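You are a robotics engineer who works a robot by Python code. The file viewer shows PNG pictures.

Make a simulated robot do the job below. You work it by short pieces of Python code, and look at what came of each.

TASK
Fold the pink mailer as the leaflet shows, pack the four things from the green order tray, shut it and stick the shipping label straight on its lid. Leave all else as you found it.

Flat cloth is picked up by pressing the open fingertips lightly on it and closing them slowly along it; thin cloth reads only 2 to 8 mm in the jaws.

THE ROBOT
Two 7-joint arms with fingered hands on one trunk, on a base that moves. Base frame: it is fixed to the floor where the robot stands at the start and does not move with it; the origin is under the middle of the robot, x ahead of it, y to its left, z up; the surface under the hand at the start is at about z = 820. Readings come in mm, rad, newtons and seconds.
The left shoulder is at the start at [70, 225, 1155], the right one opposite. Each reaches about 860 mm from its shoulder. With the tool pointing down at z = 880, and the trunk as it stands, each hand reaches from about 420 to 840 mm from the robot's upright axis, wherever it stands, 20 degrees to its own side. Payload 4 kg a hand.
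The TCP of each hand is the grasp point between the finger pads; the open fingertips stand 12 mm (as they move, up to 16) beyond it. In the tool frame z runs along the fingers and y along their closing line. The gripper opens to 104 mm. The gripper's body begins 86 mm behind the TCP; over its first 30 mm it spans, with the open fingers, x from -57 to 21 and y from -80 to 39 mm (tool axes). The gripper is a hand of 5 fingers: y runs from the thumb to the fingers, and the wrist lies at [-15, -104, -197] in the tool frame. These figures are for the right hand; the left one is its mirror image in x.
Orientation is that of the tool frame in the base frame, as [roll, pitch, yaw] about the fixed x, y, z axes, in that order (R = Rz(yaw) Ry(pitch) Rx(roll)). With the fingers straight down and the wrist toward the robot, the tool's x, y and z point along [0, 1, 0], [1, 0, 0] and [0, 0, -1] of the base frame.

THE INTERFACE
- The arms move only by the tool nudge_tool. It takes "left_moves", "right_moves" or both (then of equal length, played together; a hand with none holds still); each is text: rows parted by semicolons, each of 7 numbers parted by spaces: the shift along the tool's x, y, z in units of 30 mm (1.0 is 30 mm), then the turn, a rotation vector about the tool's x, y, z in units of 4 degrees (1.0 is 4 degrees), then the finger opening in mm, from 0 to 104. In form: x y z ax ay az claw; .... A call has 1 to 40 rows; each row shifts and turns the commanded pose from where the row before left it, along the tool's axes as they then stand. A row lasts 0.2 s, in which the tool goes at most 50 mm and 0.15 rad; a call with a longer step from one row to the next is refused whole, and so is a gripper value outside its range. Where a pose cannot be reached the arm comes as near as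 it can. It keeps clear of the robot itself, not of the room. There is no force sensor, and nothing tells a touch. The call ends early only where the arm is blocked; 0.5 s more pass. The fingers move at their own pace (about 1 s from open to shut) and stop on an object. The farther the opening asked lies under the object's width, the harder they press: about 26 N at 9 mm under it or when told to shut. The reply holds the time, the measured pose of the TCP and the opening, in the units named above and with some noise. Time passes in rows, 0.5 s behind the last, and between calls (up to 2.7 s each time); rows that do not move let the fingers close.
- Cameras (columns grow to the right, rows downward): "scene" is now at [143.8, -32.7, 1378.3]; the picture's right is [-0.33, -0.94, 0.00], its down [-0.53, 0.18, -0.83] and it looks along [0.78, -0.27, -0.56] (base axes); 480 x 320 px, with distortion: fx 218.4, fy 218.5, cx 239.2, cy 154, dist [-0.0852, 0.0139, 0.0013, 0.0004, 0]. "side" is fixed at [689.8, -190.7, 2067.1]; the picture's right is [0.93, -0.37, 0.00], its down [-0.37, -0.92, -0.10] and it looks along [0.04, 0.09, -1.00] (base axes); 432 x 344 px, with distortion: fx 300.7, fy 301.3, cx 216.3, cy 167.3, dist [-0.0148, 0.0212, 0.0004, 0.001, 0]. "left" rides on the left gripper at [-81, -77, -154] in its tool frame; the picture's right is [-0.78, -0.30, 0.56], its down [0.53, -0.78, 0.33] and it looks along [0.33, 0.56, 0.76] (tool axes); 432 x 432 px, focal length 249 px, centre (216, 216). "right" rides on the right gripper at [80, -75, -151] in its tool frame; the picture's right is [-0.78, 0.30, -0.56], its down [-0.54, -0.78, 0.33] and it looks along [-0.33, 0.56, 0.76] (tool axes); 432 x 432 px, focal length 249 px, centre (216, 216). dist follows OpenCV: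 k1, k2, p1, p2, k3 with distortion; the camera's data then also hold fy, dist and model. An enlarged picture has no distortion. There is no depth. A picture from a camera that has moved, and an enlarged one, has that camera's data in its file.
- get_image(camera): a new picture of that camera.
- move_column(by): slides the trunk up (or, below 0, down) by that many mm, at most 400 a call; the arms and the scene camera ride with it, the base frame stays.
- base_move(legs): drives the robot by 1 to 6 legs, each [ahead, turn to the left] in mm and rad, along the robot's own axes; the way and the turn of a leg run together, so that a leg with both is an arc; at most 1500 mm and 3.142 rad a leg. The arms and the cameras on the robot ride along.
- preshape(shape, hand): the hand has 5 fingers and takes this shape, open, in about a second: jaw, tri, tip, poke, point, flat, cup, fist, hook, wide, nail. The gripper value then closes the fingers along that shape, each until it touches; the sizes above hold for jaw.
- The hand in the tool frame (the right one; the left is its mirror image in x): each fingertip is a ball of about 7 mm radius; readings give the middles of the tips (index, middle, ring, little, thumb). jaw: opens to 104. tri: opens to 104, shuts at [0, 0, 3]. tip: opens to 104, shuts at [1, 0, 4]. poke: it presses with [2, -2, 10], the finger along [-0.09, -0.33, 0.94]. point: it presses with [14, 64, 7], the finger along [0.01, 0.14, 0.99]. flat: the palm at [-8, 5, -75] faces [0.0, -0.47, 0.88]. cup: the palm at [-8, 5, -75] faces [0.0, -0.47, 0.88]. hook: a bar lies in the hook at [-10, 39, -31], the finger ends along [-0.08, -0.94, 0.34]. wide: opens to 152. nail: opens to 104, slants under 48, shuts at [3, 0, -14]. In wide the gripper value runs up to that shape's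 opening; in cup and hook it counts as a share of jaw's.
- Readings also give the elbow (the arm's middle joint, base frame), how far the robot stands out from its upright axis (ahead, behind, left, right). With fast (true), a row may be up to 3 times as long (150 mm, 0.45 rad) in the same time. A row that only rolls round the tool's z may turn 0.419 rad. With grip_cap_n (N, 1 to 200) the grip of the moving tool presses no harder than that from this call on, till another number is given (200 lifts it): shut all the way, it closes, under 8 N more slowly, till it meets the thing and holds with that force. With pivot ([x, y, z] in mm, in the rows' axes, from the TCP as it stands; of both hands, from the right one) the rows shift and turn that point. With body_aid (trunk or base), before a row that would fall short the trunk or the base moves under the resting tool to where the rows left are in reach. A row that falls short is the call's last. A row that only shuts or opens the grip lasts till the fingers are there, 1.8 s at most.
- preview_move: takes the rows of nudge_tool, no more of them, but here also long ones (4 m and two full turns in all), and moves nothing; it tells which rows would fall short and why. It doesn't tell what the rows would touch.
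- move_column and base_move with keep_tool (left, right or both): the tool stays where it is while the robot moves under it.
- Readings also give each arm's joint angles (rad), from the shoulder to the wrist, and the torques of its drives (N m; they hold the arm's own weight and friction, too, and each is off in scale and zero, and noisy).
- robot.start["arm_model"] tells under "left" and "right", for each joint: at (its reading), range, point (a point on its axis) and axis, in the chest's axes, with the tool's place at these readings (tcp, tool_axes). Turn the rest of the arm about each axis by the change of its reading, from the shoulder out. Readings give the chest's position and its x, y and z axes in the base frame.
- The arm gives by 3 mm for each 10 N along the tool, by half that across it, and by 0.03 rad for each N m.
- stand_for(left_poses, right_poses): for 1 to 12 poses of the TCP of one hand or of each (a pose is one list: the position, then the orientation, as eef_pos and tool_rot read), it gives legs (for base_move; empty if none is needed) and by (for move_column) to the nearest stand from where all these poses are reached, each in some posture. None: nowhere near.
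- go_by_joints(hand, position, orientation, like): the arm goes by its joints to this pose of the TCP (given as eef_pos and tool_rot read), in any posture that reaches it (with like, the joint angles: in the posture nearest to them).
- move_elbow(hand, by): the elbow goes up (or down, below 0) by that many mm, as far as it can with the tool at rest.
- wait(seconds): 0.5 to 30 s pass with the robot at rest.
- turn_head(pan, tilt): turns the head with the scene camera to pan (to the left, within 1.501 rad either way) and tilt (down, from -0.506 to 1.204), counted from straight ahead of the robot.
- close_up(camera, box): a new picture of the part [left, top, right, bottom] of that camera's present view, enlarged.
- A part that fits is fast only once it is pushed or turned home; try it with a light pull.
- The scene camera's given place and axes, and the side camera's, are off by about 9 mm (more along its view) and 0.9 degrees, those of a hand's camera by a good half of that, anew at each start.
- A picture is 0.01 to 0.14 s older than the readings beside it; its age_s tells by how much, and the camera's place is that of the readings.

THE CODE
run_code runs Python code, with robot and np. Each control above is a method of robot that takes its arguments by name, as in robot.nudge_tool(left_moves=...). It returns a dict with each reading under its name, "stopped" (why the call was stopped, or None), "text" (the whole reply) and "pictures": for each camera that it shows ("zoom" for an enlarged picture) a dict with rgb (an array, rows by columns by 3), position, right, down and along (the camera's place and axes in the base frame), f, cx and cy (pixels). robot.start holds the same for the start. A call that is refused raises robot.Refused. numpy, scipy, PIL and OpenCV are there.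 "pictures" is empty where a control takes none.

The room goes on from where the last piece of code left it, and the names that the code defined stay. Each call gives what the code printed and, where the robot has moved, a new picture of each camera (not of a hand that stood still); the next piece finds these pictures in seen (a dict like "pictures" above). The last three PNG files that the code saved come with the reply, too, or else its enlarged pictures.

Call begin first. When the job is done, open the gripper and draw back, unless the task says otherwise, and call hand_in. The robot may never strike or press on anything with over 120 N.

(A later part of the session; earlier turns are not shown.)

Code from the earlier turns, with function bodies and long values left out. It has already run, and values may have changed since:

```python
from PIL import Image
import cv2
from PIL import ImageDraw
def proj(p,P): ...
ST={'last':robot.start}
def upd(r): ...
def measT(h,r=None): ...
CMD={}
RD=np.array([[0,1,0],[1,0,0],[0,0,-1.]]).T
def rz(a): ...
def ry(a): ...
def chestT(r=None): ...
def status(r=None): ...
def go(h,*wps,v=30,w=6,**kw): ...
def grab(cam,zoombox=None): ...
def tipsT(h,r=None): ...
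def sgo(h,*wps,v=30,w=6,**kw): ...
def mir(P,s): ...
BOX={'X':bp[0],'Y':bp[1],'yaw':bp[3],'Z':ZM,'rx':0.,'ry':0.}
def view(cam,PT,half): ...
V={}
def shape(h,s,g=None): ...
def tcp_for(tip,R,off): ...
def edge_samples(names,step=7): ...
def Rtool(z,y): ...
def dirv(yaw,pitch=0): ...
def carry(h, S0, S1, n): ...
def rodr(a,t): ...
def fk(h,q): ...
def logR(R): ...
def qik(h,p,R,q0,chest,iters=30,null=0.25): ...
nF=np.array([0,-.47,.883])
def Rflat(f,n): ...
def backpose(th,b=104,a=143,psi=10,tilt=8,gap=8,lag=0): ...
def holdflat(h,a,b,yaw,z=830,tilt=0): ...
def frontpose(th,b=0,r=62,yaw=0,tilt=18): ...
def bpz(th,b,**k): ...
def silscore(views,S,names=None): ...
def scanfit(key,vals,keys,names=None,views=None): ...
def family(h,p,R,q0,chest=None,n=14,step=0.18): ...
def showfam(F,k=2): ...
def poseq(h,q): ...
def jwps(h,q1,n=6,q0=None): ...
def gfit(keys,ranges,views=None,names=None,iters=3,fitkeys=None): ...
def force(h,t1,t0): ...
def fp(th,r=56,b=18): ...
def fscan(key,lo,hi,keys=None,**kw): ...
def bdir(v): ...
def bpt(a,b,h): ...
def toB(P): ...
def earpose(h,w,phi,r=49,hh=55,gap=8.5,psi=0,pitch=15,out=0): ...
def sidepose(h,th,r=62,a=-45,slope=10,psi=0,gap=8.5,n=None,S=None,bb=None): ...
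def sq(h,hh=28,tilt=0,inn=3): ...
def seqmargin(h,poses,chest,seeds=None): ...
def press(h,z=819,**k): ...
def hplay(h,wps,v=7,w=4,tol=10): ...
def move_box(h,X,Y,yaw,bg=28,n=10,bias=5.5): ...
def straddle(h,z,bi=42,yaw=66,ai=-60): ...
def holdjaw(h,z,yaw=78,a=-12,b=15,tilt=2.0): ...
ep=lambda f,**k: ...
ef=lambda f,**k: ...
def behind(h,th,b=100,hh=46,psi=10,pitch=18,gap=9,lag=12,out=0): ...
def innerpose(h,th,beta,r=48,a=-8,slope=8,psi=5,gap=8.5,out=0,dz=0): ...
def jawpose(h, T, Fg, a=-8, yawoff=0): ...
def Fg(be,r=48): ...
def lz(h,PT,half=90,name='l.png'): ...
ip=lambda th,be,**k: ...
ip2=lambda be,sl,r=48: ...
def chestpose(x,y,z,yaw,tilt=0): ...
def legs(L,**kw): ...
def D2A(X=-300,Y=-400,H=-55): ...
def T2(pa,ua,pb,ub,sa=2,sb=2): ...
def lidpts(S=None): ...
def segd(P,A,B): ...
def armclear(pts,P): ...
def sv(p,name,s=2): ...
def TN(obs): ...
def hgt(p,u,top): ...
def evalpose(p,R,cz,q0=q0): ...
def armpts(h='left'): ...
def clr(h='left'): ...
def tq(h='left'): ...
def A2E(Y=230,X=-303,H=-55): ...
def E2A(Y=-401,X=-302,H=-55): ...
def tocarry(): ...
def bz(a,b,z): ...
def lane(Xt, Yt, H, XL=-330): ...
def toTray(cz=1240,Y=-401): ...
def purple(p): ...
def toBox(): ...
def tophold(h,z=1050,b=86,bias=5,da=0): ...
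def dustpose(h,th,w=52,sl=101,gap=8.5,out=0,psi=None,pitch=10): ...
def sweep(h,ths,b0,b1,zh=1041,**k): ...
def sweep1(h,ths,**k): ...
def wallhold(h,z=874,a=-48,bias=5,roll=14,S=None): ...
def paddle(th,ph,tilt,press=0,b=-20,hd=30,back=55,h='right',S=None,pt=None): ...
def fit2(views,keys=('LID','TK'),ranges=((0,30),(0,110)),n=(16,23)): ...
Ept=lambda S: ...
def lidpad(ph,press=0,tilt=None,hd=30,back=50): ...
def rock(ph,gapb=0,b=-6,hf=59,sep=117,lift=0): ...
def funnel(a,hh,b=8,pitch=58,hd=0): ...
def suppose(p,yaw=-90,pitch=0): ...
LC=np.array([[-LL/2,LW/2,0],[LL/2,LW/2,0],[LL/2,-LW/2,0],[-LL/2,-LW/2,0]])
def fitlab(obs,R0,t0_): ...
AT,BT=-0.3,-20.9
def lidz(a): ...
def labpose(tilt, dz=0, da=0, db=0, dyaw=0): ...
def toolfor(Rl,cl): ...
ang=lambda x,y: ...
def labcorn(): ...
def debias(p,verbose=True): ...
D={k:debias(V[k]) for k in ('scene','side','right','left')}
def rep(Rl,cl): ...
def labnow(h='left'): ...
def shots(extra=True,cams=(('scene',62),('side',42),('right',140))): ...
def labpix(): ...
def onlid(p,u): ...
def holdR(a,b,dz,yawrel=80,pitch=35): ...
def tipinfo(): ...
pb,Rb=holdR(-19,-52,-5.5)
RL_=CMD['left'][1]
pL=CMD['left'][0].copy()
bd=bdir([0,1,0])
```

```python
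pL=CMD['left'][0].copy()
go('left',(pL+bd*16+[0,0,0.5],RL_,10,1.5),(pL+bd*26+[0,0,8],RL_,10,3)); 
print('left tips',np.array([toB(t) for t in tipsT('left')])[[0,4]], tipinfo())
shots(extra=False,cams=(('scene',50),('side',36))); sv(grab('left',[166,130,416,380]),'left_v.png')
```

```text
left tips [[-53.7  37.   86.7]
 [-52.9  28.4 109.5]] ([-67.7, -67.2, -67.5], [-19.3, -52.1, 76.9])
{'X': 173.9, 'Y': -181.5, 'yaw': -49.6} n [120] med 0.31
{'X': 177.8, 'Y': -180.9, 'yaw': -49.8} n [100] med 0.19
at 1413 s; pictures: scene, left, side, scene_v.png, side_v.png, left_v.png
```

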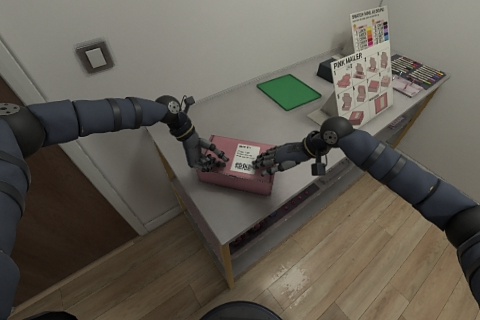

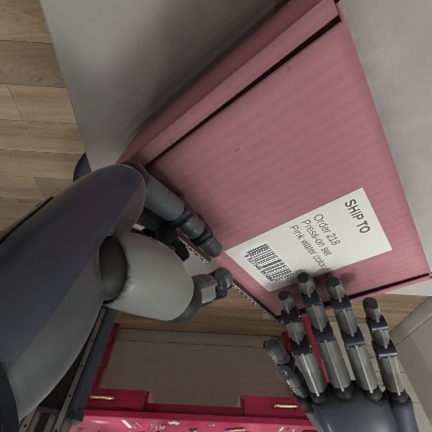

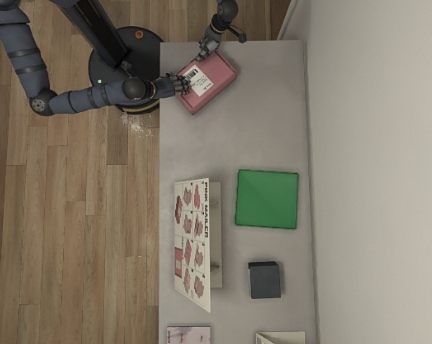

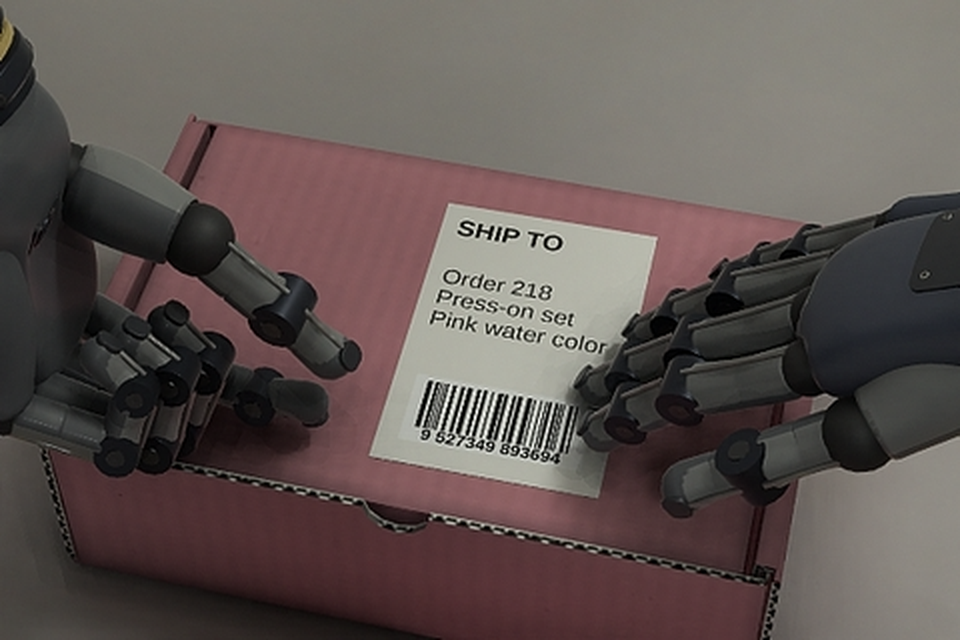

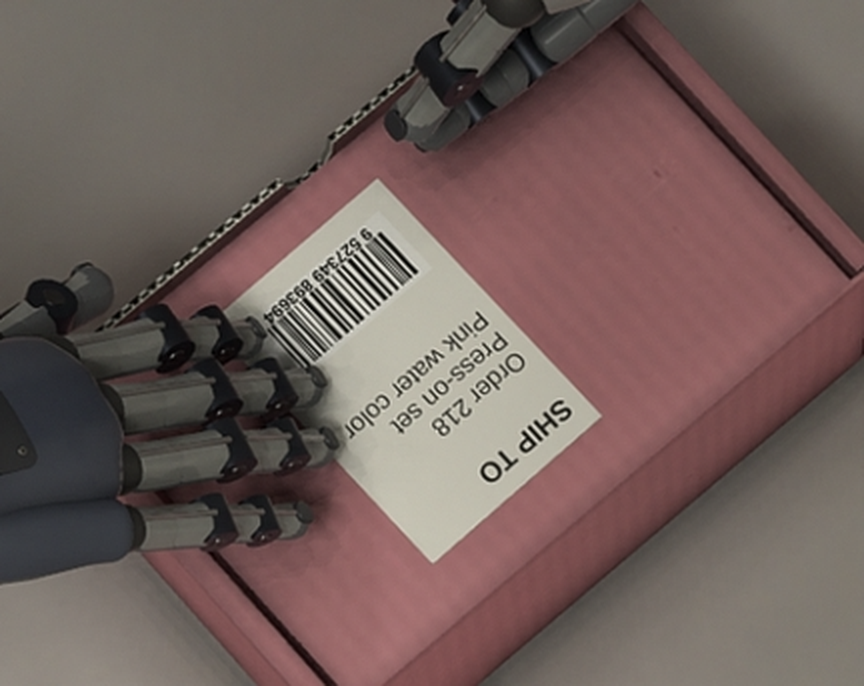

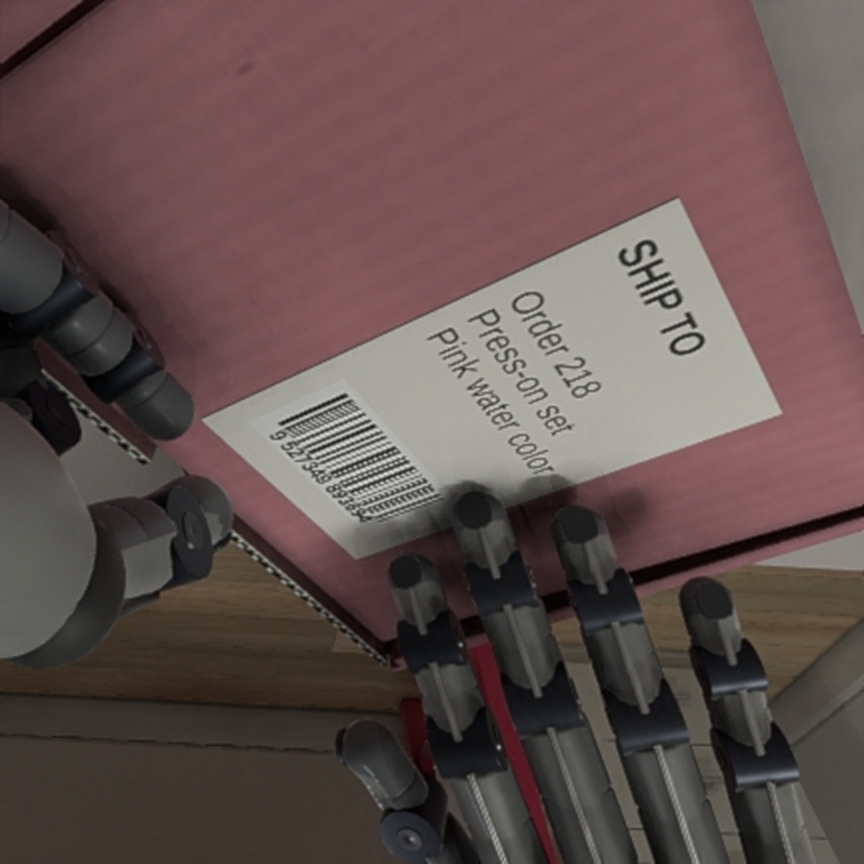

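```python
pL=CMD['left'][0].copy()
sgo('left',(pL+bd*10+[0,0,30],RL_,10,8),(pL+bd*50+[0,0,110],RL_,10,20))
pb,Rb=holdR(-19,-52,12); pa,Ra=holdR(-30,-150,100)
sgo('right',(pb,Rb,104,4),(pa,Ra,104,20)); upd(robot.wait(seconds=0.5))
shots(extra=False,cams=(('scene',55),('side',42)))
def lidortho(p,name,s=3.0,z=None):
    A=np.arange(95,-95,-1/s); B=np.arange(140,-140,-1/s); aa,bb=np.meshgrid(A,B,indexing='ij')
    P=np.stack([aa.ravel(),bb.ravel(),0*aa.ravel()],1)@rz(BOX['yaw']).T+np.array([BOX['X'],BOX['Y'],0]); P[:,2]=lidz(aa.ravel())
    uv=proj(p,P).reshape(len(A),len(B),2).astype(np.float32); im=cv2.remap(p['rgb'],uv[...,0],uv[...,1],cv2.INTER_CUBIC)
    I=Image.fromarray(im); d=ImageDraw.Draw(I,'RGBA')
    c=[((140-(BT+y))*s,(95-(AT+x))*s) for x,y,_ in LC]; d.line(c+c[:1],fill=(0,255,255,160))
    if name: I.save(name)
    return im
def labrect(im,s=3.0):
    f=im.astype(float); g=f[...,1]/(f[...,0]+1); m=((g>0.86)&(f.max(2)>90)).astype(np.uint8)
    m[:int(15*s)]=0; m[int(168*s):]=0; m[:,:int(40*s)]=0; m[:,int(240*s):]=0
    m=cv2.morphologyEx(m,cv2.MORPH_CLOSE,np.ones((9,9),np.uint8)); cs,_=cv2.findContours(m,cv2.RETR_EXTERNAL,cv2.CHAIN_APPROX_NONE); c=max(cs,key=cv2.contourArea)[:,0].astype(float)
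    a=95-c[:,1]/s; b=140-c[:,0]/s; ca,cb=(a.max()+a.min())/2,(b.max()+b.min())/2; out={}
    for nm,sel,x,y in (('left',(abs(a-ca)<48)&(b>cb),a,b),('right',(abs(a-ca)<48)&(b<cb),a,b),('back',(abs(b-cb)<30)&(a>ca),b,a),('front',(abs(b-cb)<30)&(a<ca),b,a)):
        k=np.polyfit(x[sel]-x[sel].mean(),y[sel],1); out[nm]=(round(float(k[1]),1),round(float(np.degrees(np.arctan(k[0])))*(1 if x is a else -1),2))
    return out
V['left']=view('left',bz(0,-10,900),170); D['left']=debias(V['left'])
for k in ('scene','side','left'): print(k,labrect(lidortho(D[k],k+'_o.png')))
```

```text
{'X': 171.8, 'Y': -183.2, 'yaw': -50.0} n [169] med 0.2
{'X': 175.8, 'Y': -182.4, 'yaw': -49.7} n [194] med 0.58
{'X': 176.7, 'Y': -179.7, 'yaw': -50.0} n [178] med 0.73
scene {'left': (17.7, 1.07), 'right': (-58.5, 1.09), 'back': (56.6, 0.98), 'front': (-57.6, 1.02)}
side {'left': (16.1, 0.77), 'right': (-60.1, 0.73), 'back': (54.6, 0.77), 'front': (-59.4, 0.65)}
left {'left': (16.1, 1.03), 'right': (-59.9, 1.17), 'back': (56.2, 1.05), 'front': (-57.4, 0.77)}
at 1419 s; pictures: scene, right, left, side, scene_o.png, side_o.png, left_o.png
```

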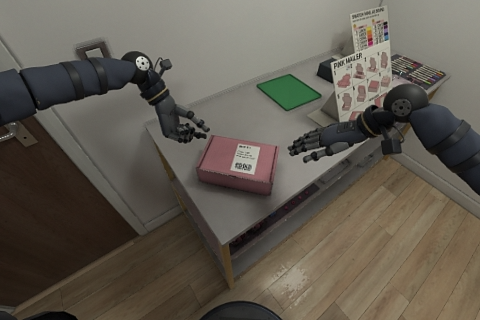

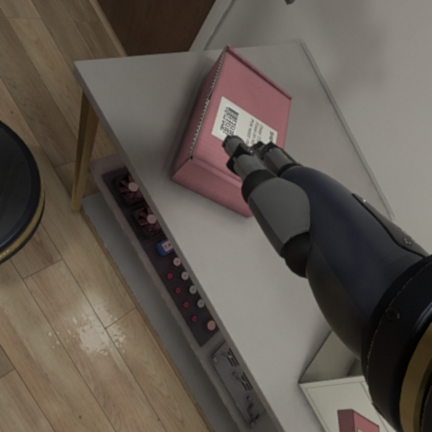

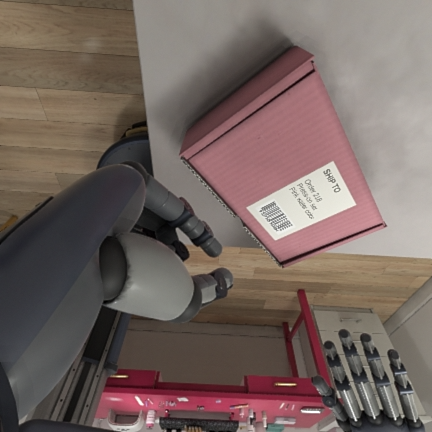

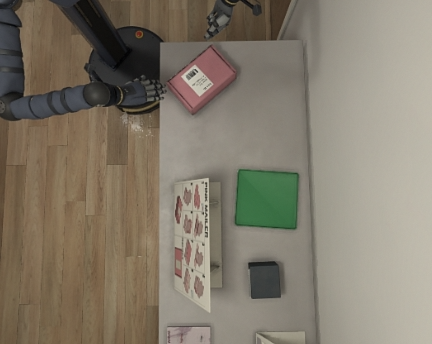

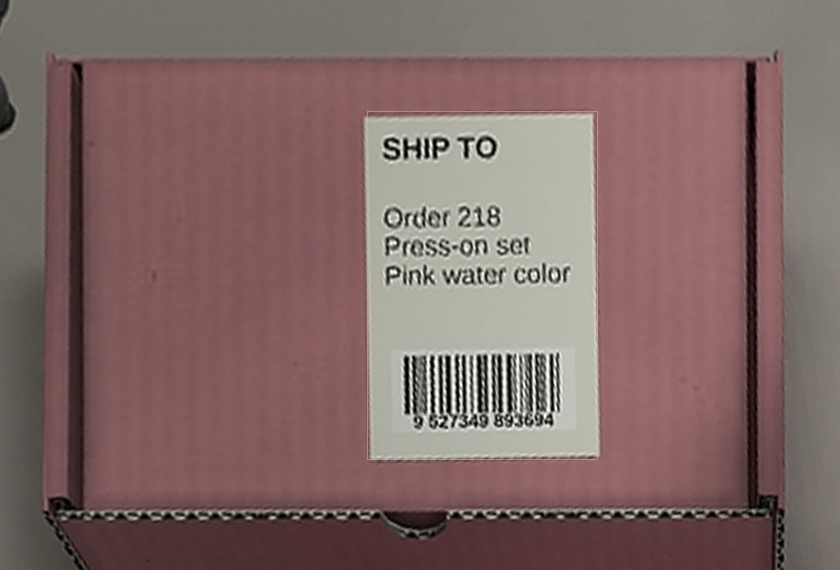

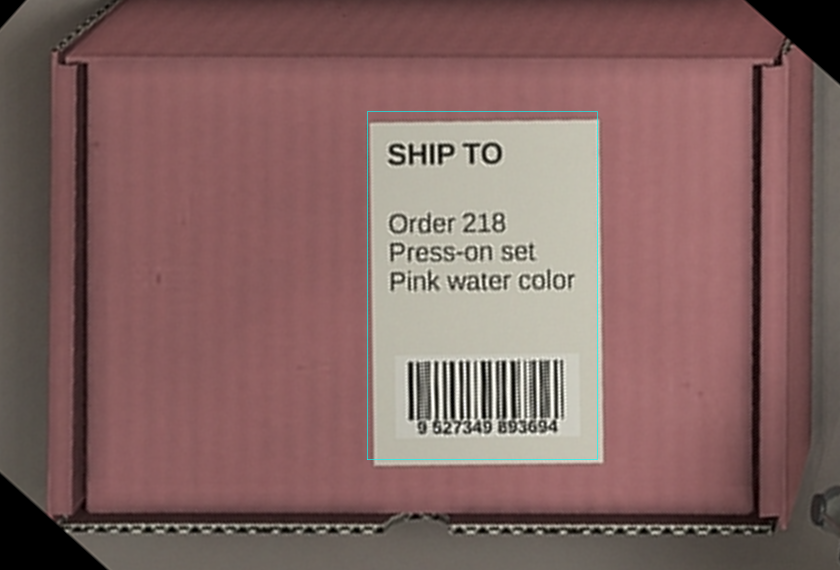

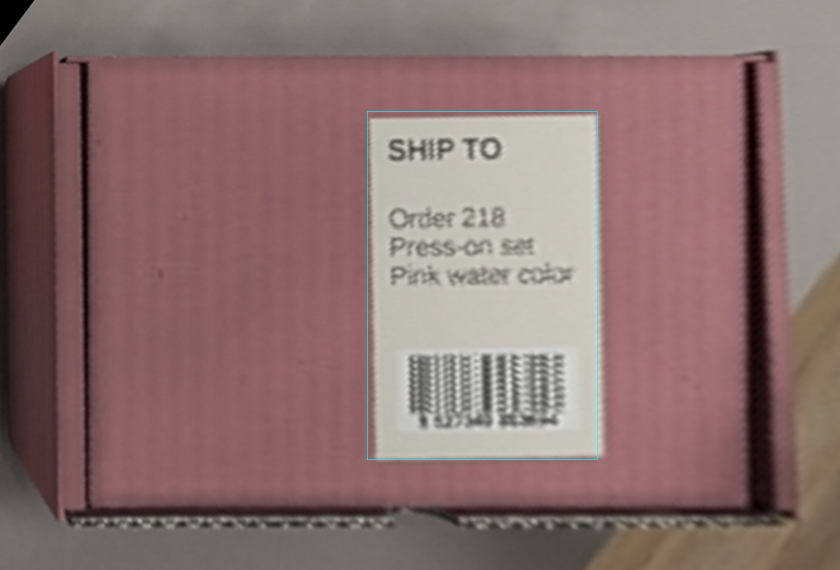

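```python
fP=np.array([-0.09,-0.33,0.94]); oP=np.array([2,-2,10.])
def pokeR(yaw,tilt=0): return rz(yaw)@ry(-tilt)@RD
qR=np.array(ST['last']['right_joint angles'])
for yaw in (-40,-20,0,20,40):
    for tilt in (0,10,20):
        R=pokeR(yaw,tilt); poses=[(tcp_for(bz(a,b,lidz(a)+dz),R,oP),R) for a,b,dz in ((0,-60,80),(0,-21,0),(50,10,-5),(-50,10,-5),(-50,-52,-5),(50,-52,-5))]
        m,qs,ms=seqmargin('right',poses,chestT(),seeds=[qR]); print(yaw,tilt,round(m,2),np.round(qs[1],2).tolist(),np.round(R@fP,2).tolist())
```

```text
-40 0 0.12 [1.19, 0.26, -1.5, 1.51, 0.58, -1.35, 1.35] [-0.31, 0.14, -0.94]
-40 10 0.16 [1.07, 0.28, -1.44, 1.61, 0.29, -1.39, 1.4] [-0.18, 0.04, -0.98]
-40 20 0.18 [0.91, 0.28, -1.36, 1.67, -0.03, -1.4, 1.38] [-0.05, -0.08, -1.0]
-20 0 0.19 [1.15, 0.33, -1.42, 1.53, 0.66, -1.14, 0.95] [-0.34, 0.03, -0.94]
-20 10 0.26 [1.02, 0.39, -1.35, 1.65, 0.39, -1.1, 1.03] [-0.18, -0.03, -0.98]
-20 20 0.31 [0.86, 0.41, -1.26, 1.73, 0.1, -1.04, 1.07] [-0.02, -0.09, -1.0]
0 0 0.22 [1.13, 0.37, -1.37, 1.48, 0.88, -0.97, 0.47] [-0.33, -0.09, -0.94]
0 10 0.31 [1.0, 0.45, -1.28, 1.6, 0.69, -0.85, 0.53] [-0.16, -0.09, -0.98]
0 20 0.38 [0.84, 0.49, -1.18, 1.67, 0.49, -0.71, 0.55] [0.01, -0.09, -1.0]
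20 0 0.19 [1.14, 0.37, -1.33, 1.36, 1.22, -0.91, -0.1] [-0.28, -0.2, -0.94]
20 10 0.29 [1.02, 0.45, -1.25, 1.45, 1.19, -0.76, -0.15] [-0.12, -0.14, -0.98]
20 20 0.36 [0.91, 0.5, -1.16, 1.5, 1.22, -0.59, -0.27] [0.04, -0.08, -1.0]
40 0 0.09 [1.17, 0.31, -1.32, 1.18, 1.55, -1.0, -0.67] [-0.19, -0.28, -0.94]
40 10 0.18 [1.06, 0.38, -1.21, 1.23, 1.64, -0.91, -0.81] [-0.07, -0.17, -0.98]
40 20 0.22 [0.96, 0.41, -1.1, 1.24, 1.77, -0.85, -1.0] [0.07, -0.06, -1.0]
at 1419 s; pictures: none, as the robot has not moved
```

```python
pL=CMD['left'][0].copy()
sgo('left',(pL+bd*90+[0,0,40],RL_,30,20))
pa2,_=holdR(-30,-150,140); sgo('right',(pa2,Ra,104),v=15)
shape('right','poke')
RP=pokeR(0,14)
def pk(a,b,dz): return tcp_for(bz(a,b,lidz(a)+dz),RP,oP)
sgo('right',(pk(0,-60,130),RP,104,20),(pk(0,-21,25),RP,104,15),w=5); upd(robot.wait(seconds=0.5)); status()
print(np.array([toB(t) for t in tipsT('right')]))
shots(extra=False,cams=(('scene',70),('side',50))); sv(grab('left'),'left_v.png')
```

```text
t 1426.9 stopped: None
L [ 274.8  -26.6 1071.5] err [-0.8  0.4 -0.2] [ 0.1 -0.1  0.3] open 29.2 tip q [ 1.74  0.82 -1.87  1.23 -0.85  1.45 -1.39] elb [ 216.  326. 1279.]
R [ 156.6 -198.3  931.9] err [-2.1 -0.7  1.8] [ 0.1 -0.2  0.2] open 0.0 poke q [ 0.83  0.43 -1.02  1.68  0.62 -0.94  0.38] elb [-285. -294. 1044.]
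chest [-308.4  166.9 1242.8] hd -38.9
[[  1.  -22.4 106.8]
 [ -2.5 -42.  154.4]
 [  6.7 -56.  160.8]
 [ 13.7 -66.6 167.3]
 [-12.2 -31.1 148.4]]
{'X': 171.9, 'Y': -183.3, 'yaw': -49.9} n [169] med 0.22
{'X': 175.3, 'Y': -182.8, 'yaw': -49.8} n [165] med 0.15
at 1427 s; pictures: scene, right, left, side, scene_v.png, side_v.png, left_v.png
```

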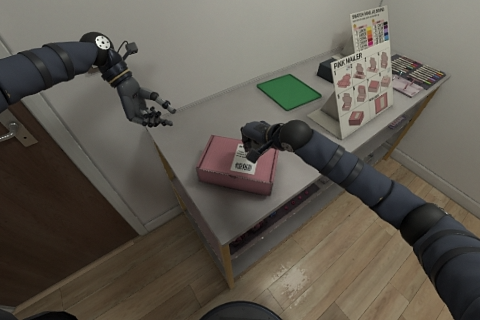

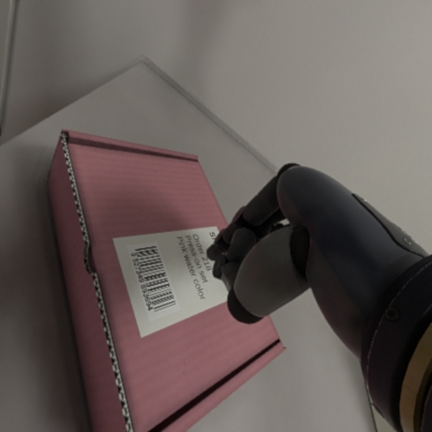

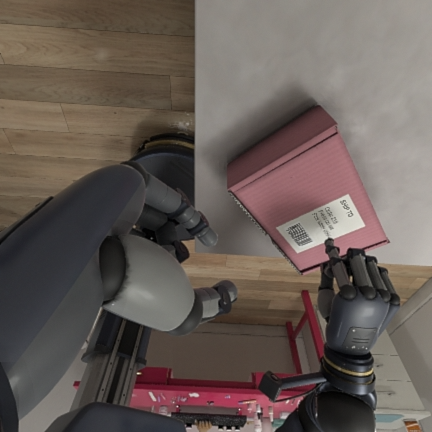

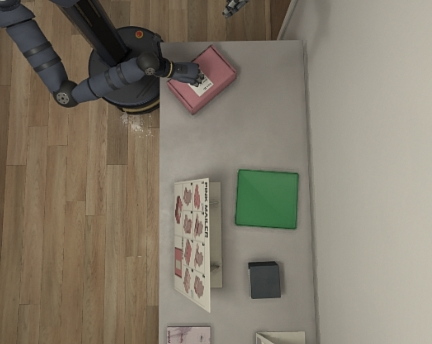

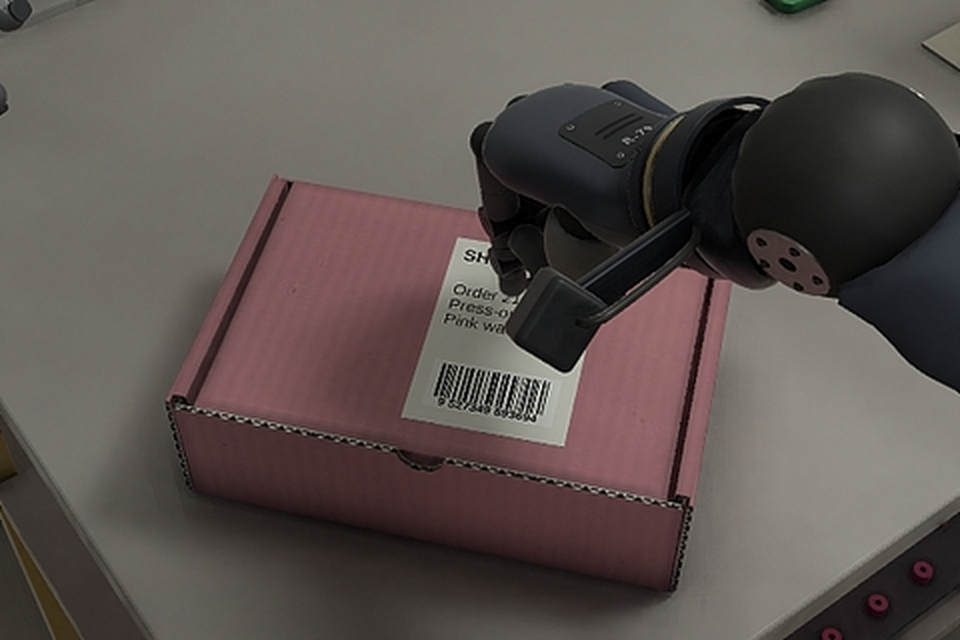

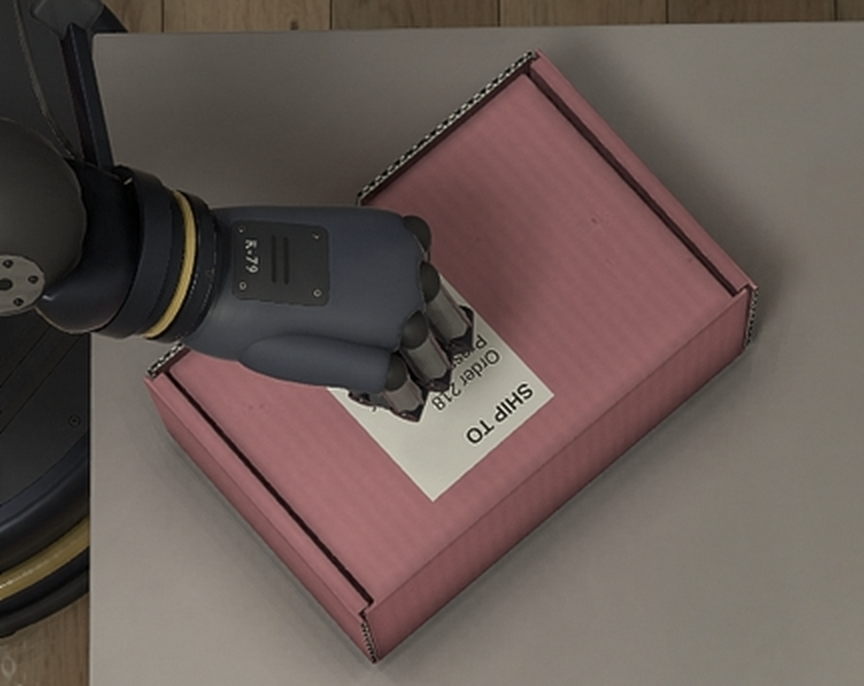

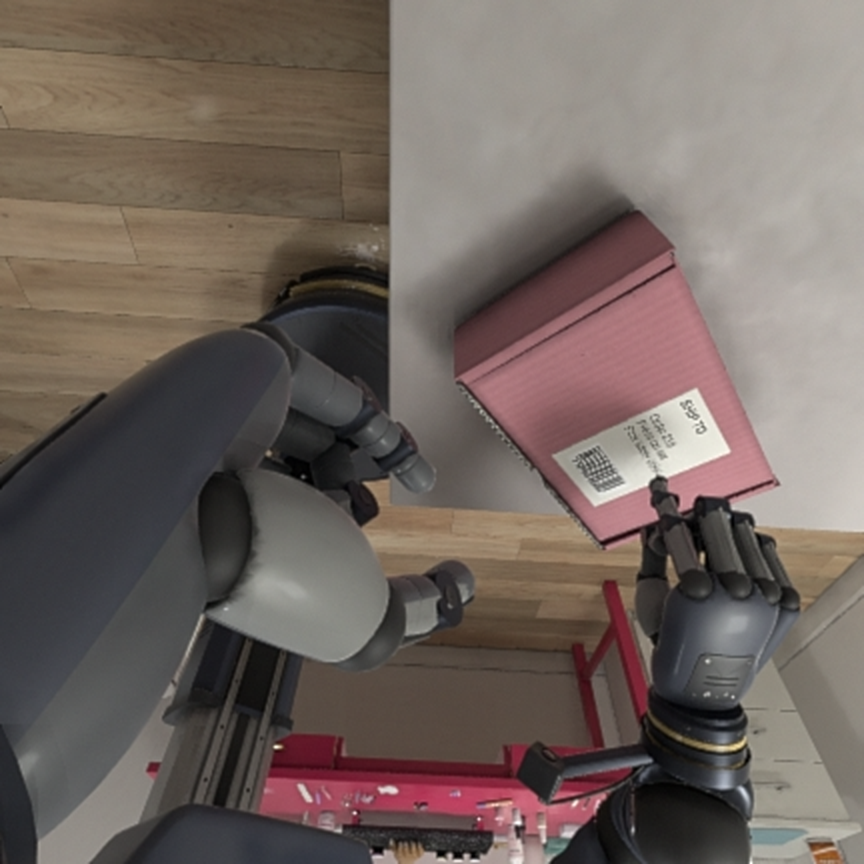

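```python
sgo('right',(pk(0,-21,5),RP,104),v=4); t0=tq('right')
for dz in (2,0,-2,-4,-6):
    go('right',(pk(0,-21,dz),RP,104),v=2)
    F=force('right',tq('right'),t0); print(dz,np.round(toB(tipsT('right')[0]),1),'err',np.round(measT('right')[0]-CMD['right'][0],1),'F',np.round(F,1),np.array(ST['last']['right_fingertips'])[0])
    if abs(F[2])>12: break
sv(view('left',bz(0,-21,895),70),'left_v.png'); sv(view('scene',bz(0,-10,895),55),'scene_v.png')
```

```text
2 [  1.4 -21.5  82.8] err [-1.2 -0.4  0.8] F [ 3.2  0.3 -1.4] [1.  1.5 3.1]
0 [  3.  -23.   79.5] err [-1.3 -2.5 -0.5] F [ 0.2 -0.   0.1] [1.  1.5 3.1]
-2 [  1.8 -23.9  79.8] err [-1.9 -2.4  1.4] F [ 0.9 -0.2  1. ] [1.2 0.7 2.5]
-4 [  1.5 -23.7  79.7] err [-1.9 -2.1  3.3] F [-0.   0.1  3.1] [1.2 0.7 2.5]
-6 [  1.7 -23.6  79.6] err [-1.7 -2.1  5.2] F [-0.3 -0.7  6.6] [1.2 0.7 2.5]
at 1431 s; pictures: scene, right, side, left_v.png, scene_v.png
```

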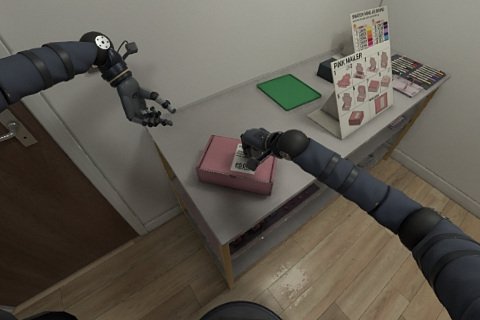

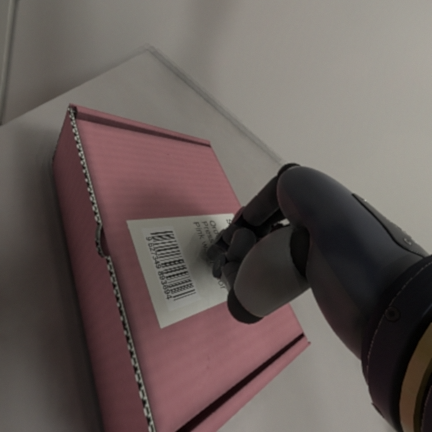

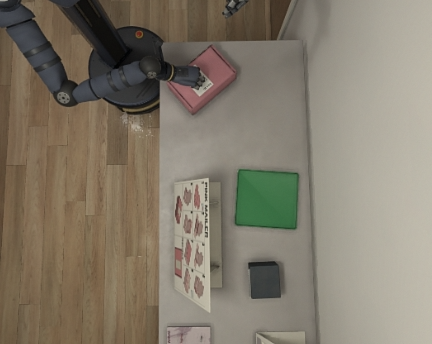

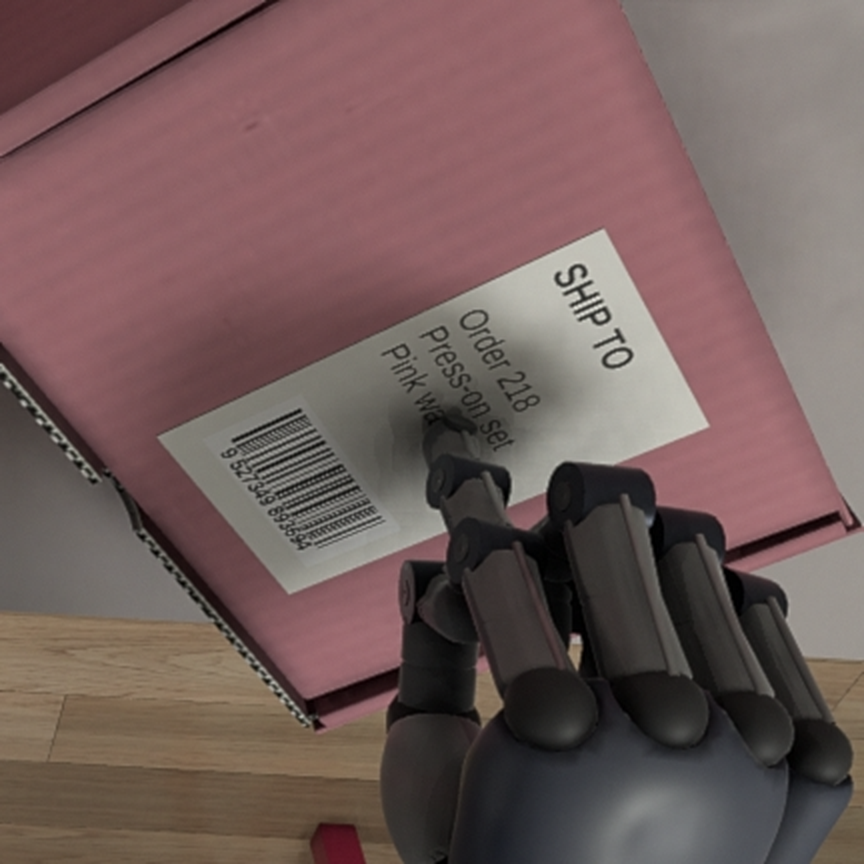

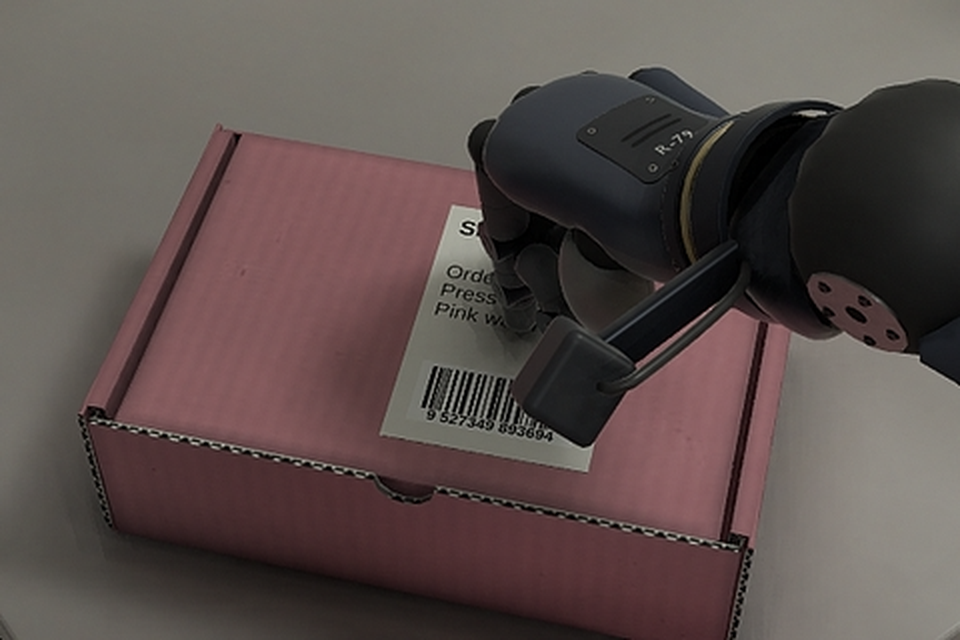

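```python
go('right',(pk(0,-21,-8.5),RP,104),v=2,tol=14); upd(robot.wait(seconds=1.2)); print('centre',np.round(force('right',tq('right'),t0),1))
go('right',(pk(0,-21,8),RP,104),v=4)
def press(a,b,dz=-8.5):
    a-=1.5; b+=2.0
    go('right',(pk(a,b,8),RP,104,14),(pk(a,b,3),RP,104,3)); t0=tq('right')
    go('right',(pk(a,b,dz),RP,104),v=2.5,tol=14); upd(robot.wait(seconds=0.7))
    print(np.round(toB(tipsT('right')[0]),1),'F',np.round(force('right',tq('right'),t0),1))
    go('right',(pk(a,b,8),RP,104),v=4)
for a,b in [(24,-21),(47,-21),(-24,-21),(-48,-21),(-48,7),(-48,-49)]: press(a,b)
go('right',(pk(-30,-90,70),RP,104),v=15)
V['left']=view('left',bz(0,-10,900),130); D['left']=debias(V['left']); print(labrect(lidortho(D['left'],'left_o.png')))
```

```text
centre [ 2.2 -1.7  7.9]
[ 21.5 -20.   79. ] F [3.6 0.2 6.6]
[ 45.6 -19.3  80.5] F [0.5 0.4 8.2]
[-26.1 -20.1  77.8] F [ 2.8 -0.1  7.2]
[-50.7 -20.6  77.9] F [1.4 0.6 7.7]
[-50.8   5.6  75.5] F [ 2.2 -0.   6.4]
[-50.6 -48.3  78.3] F [-0.6 -0.5  7.8]
{'X': 177.3, 'Y': -180.4, 'yaw': -50.0} n [180] med 0.72
{'left': (16.1, 1.22), 'right': (-60.2, 1.12), 'back': (56.3, 0.9), 'front': (-57.7, 0.84)}
at 1464 s; pictures: scene, right, side, left_o.png
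```

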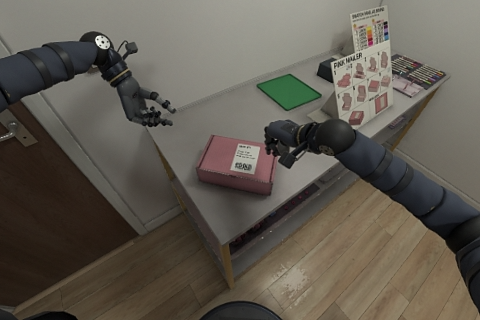

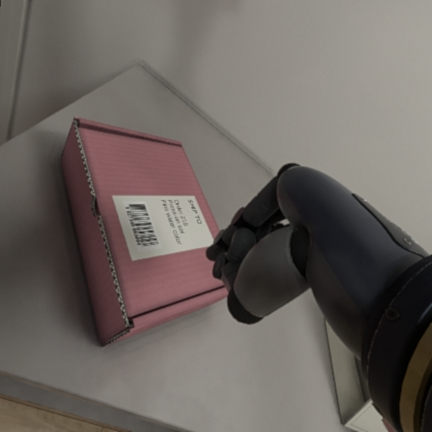

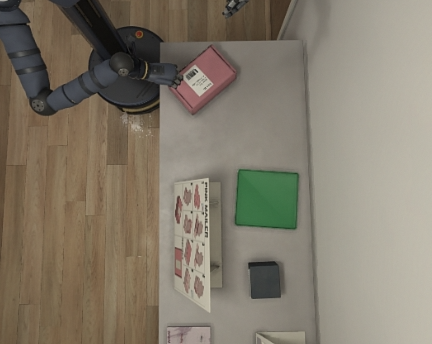

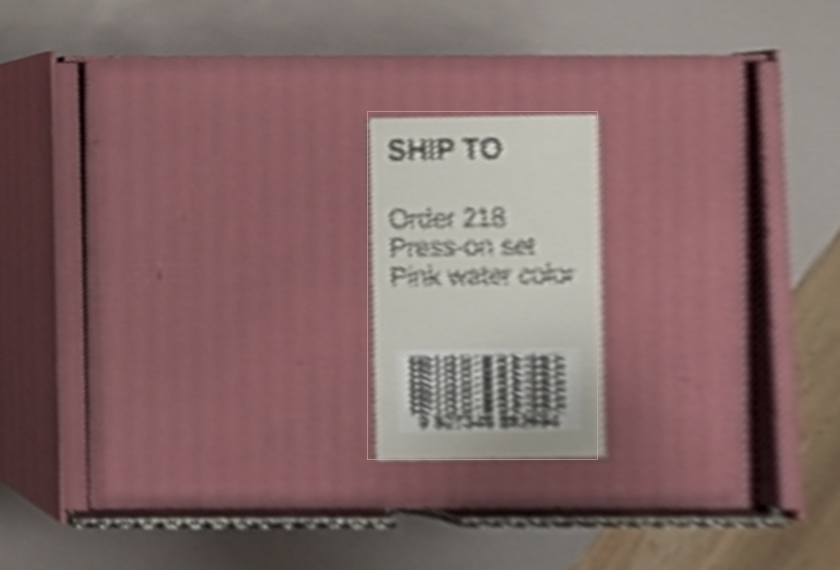

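```python
go('right',(pk(-16,-49,15),RP,104),v=15)
for a,b in [(-16,-49),(16,-49),(48,-49),(48,7),(16,7),(-16,7)]: press(a,b,-10.5)
press(0,-21,-13)
go('right',(pk(-30,-90,70),RP,104),v=15)
V['left']=view('left',bz(0,-10,900),130); D['left']=debias(V['left']); print(labrect(lidortho(D['left'],'left_o.png')))
```

```text
[-19.1 -47.3  77.5] F [-1.3 -0.  11.3]
[ 15.6 -48.   79.5] F [-3.2 -1.6 11.4]
[ 45.8 -46.6  80.6] F [ 1.4 -0.5  7.9]
[45.8  8.4 79.2] F [ 3.2 -0.1  7. ]
[13.5  7.7 79. ] F [-1.5 -1.6 10.1]
[-16.8   9.2  78.2] F [ 0.4 -0.8  8.6]
[ -1.4 -19.9  77.9] F [-0.5  0.2 12.2]
{'X': 177.4, 'Y': -180.3, 'yaw': -50.0} n [183] med 0.78
{'left': (15.9, 1.19), 'right': (-60.4, 1.31), 'back': (56.3, 0.99), 'front': (-57.7, 0.93)}
at 1502 s; pictures: scene, side, left_o.png
```

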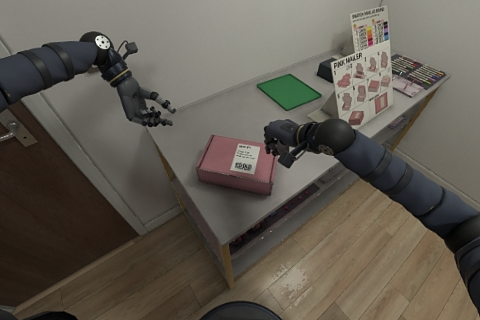

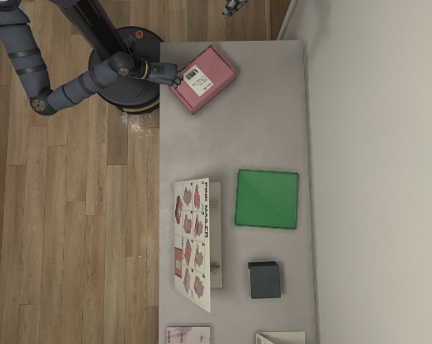

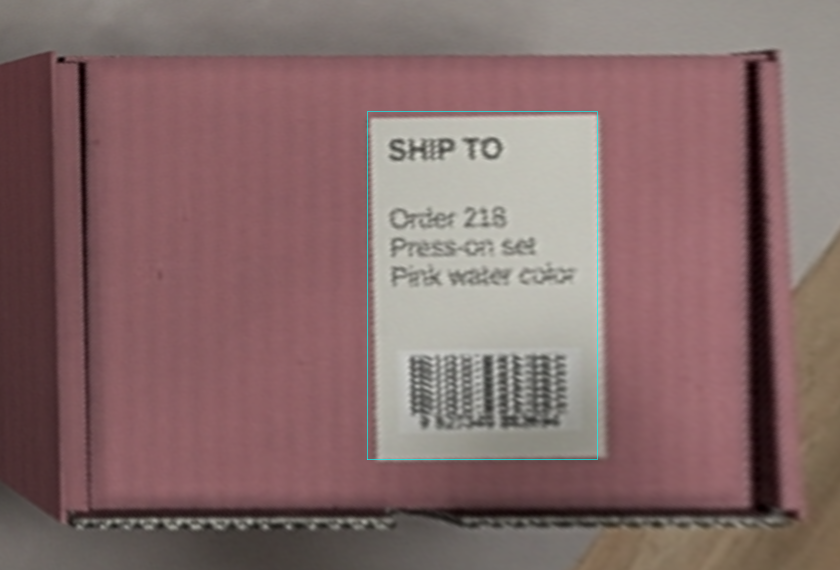

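```python
pre=view('scene',bz(0,-10,900),55)
go('right',(pk(-45,-22,8),RP,104,14),(pk(-45,-22,-2.8),RP,104,2)); a0=toB(tipsT('right')[0])
go('right',(pk(-45,-16.5,-2.8),RP,104,1)); a1=toB(tipsT('right')[0]); print(a0,a1)
go('right',(pk(-45,-17,8),RP,104,3),(pk(-30,-90,70),RP,104,15))
V['left']=view('left',bz(0,-10,900),130); D['left']=debias(V['left']); print(labrect(lidortho(D['left'],'left_o.png')))
V['scene']=view('scene',bz(0,-10,900),55); D['scene']=debias(V['scene']); print(labrect(lidortho(D['scene'],'scene_o.png')))
print('before',labrect(lidortho(debias(pre),None)))
```

```text
[-43.7 -22.7  78.4] [-46.  -17.4  77.7]
{'X': 177.7, 'Y': -180.4, 'yaw': -50.0} n [182] med 0.77
{'left': (15.8, 1.17), 'right': (-60.6, 1.16), 'back': (56.3, 0.93), 'front': (-57.7, 1.06)}
{'X': 172.1, 'Y': -183.4, 'yaw': -50.1} n [148] med 0.23
{'left': (17.9, 1.18), 'right': (-58.3, 1.17), 'back': (56.9, 1.14), 'front': (-57.4, 1.08)}
{'X': 171.6, 'Y': -183.2, 'yaw': -50.1} n [150] med 0.25
before {'left': (17.7, 1.16), 'right': (-58.4, 1.1), 'back': (56.7, 1.02), 'front': (-57.5, 1.14)}
at 1509 s; pictures: scene, side, left_o.png, scene_o.png
```

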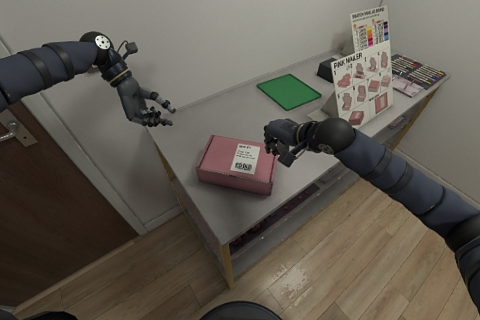

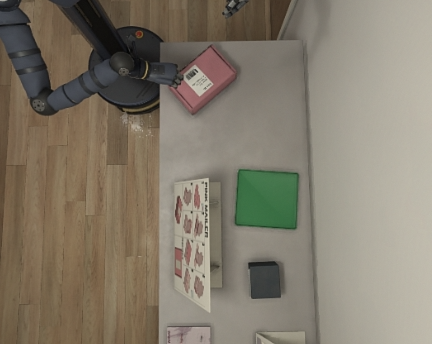

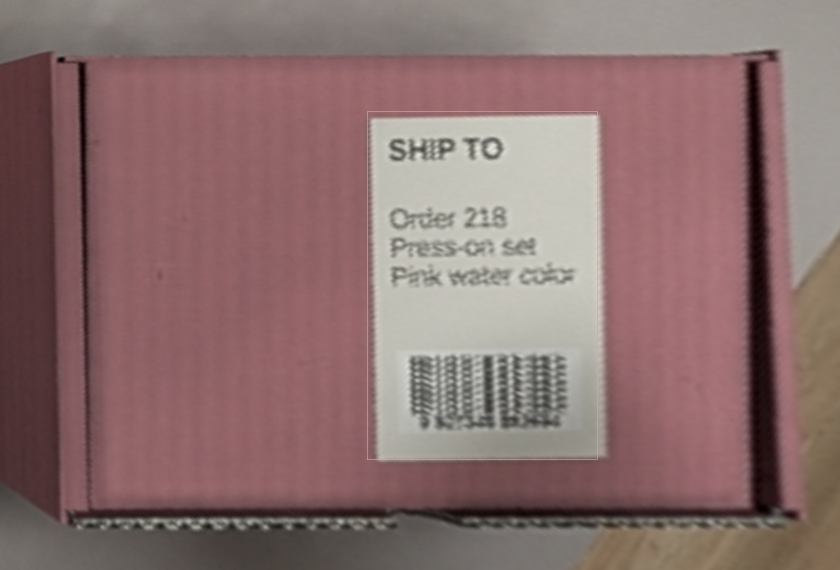

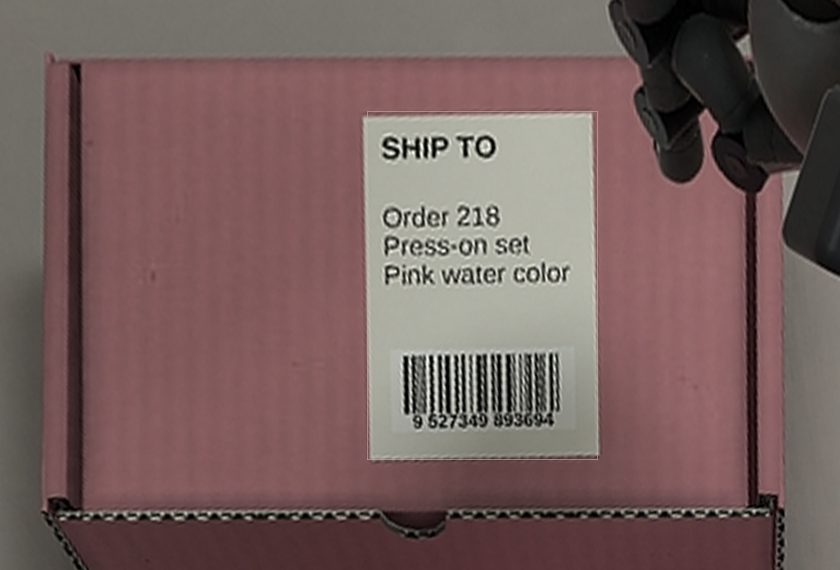

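```python
pR=CMD['right'][0].copy()
sgo('right',(pR+[-40,-30,110],RP,104),v=25)
shape('right','jaw'); shape('left','jaw')
upd(robot.wait(seconds=3)); status()
V['right']=view('right',bz(0,0,880),130); sv(V['right'],'right_v.png')
V['scene']=view('scene',bz(0,0,870),62); sv(V['scene'],'scene_v.png')
p=grab('side'); s0=robot.start['pictures']['side']['rgb']
I=Image.fromarray(np.concatenate([s0,p['rgb']],1)); I=I.resize((I.width*2,I.height*2),Image.LANCZOS); I.save('cmp.png')
```

```text
t 1515.8 stopped: None
L [ 275.1  -25.2 1071. ] err [-0.4  1.9 -0.7] [0.1 0.  0.1] open 97.9 jaw q [ 1.74  0.82 -1.87  1.23 -0.85  1.45 -1.39] elb [ 215.  328. 1278.]
R [  44.  -249.6 1086.3] err [-2.6 -0.4  2.2] [ 0.1 -0.2  0.3] open 98.5 jaw q [ 1.    0.79 -0.84  2.08  1.01 -1.18  0.4 ] elb [-370. -359. 1122.]
chest [-308.6  165.9 1241.5] hd -38.9
at 1518 s; pictures: scene, right, left, side, right_v.png, scene_v.png, cmp.png
```

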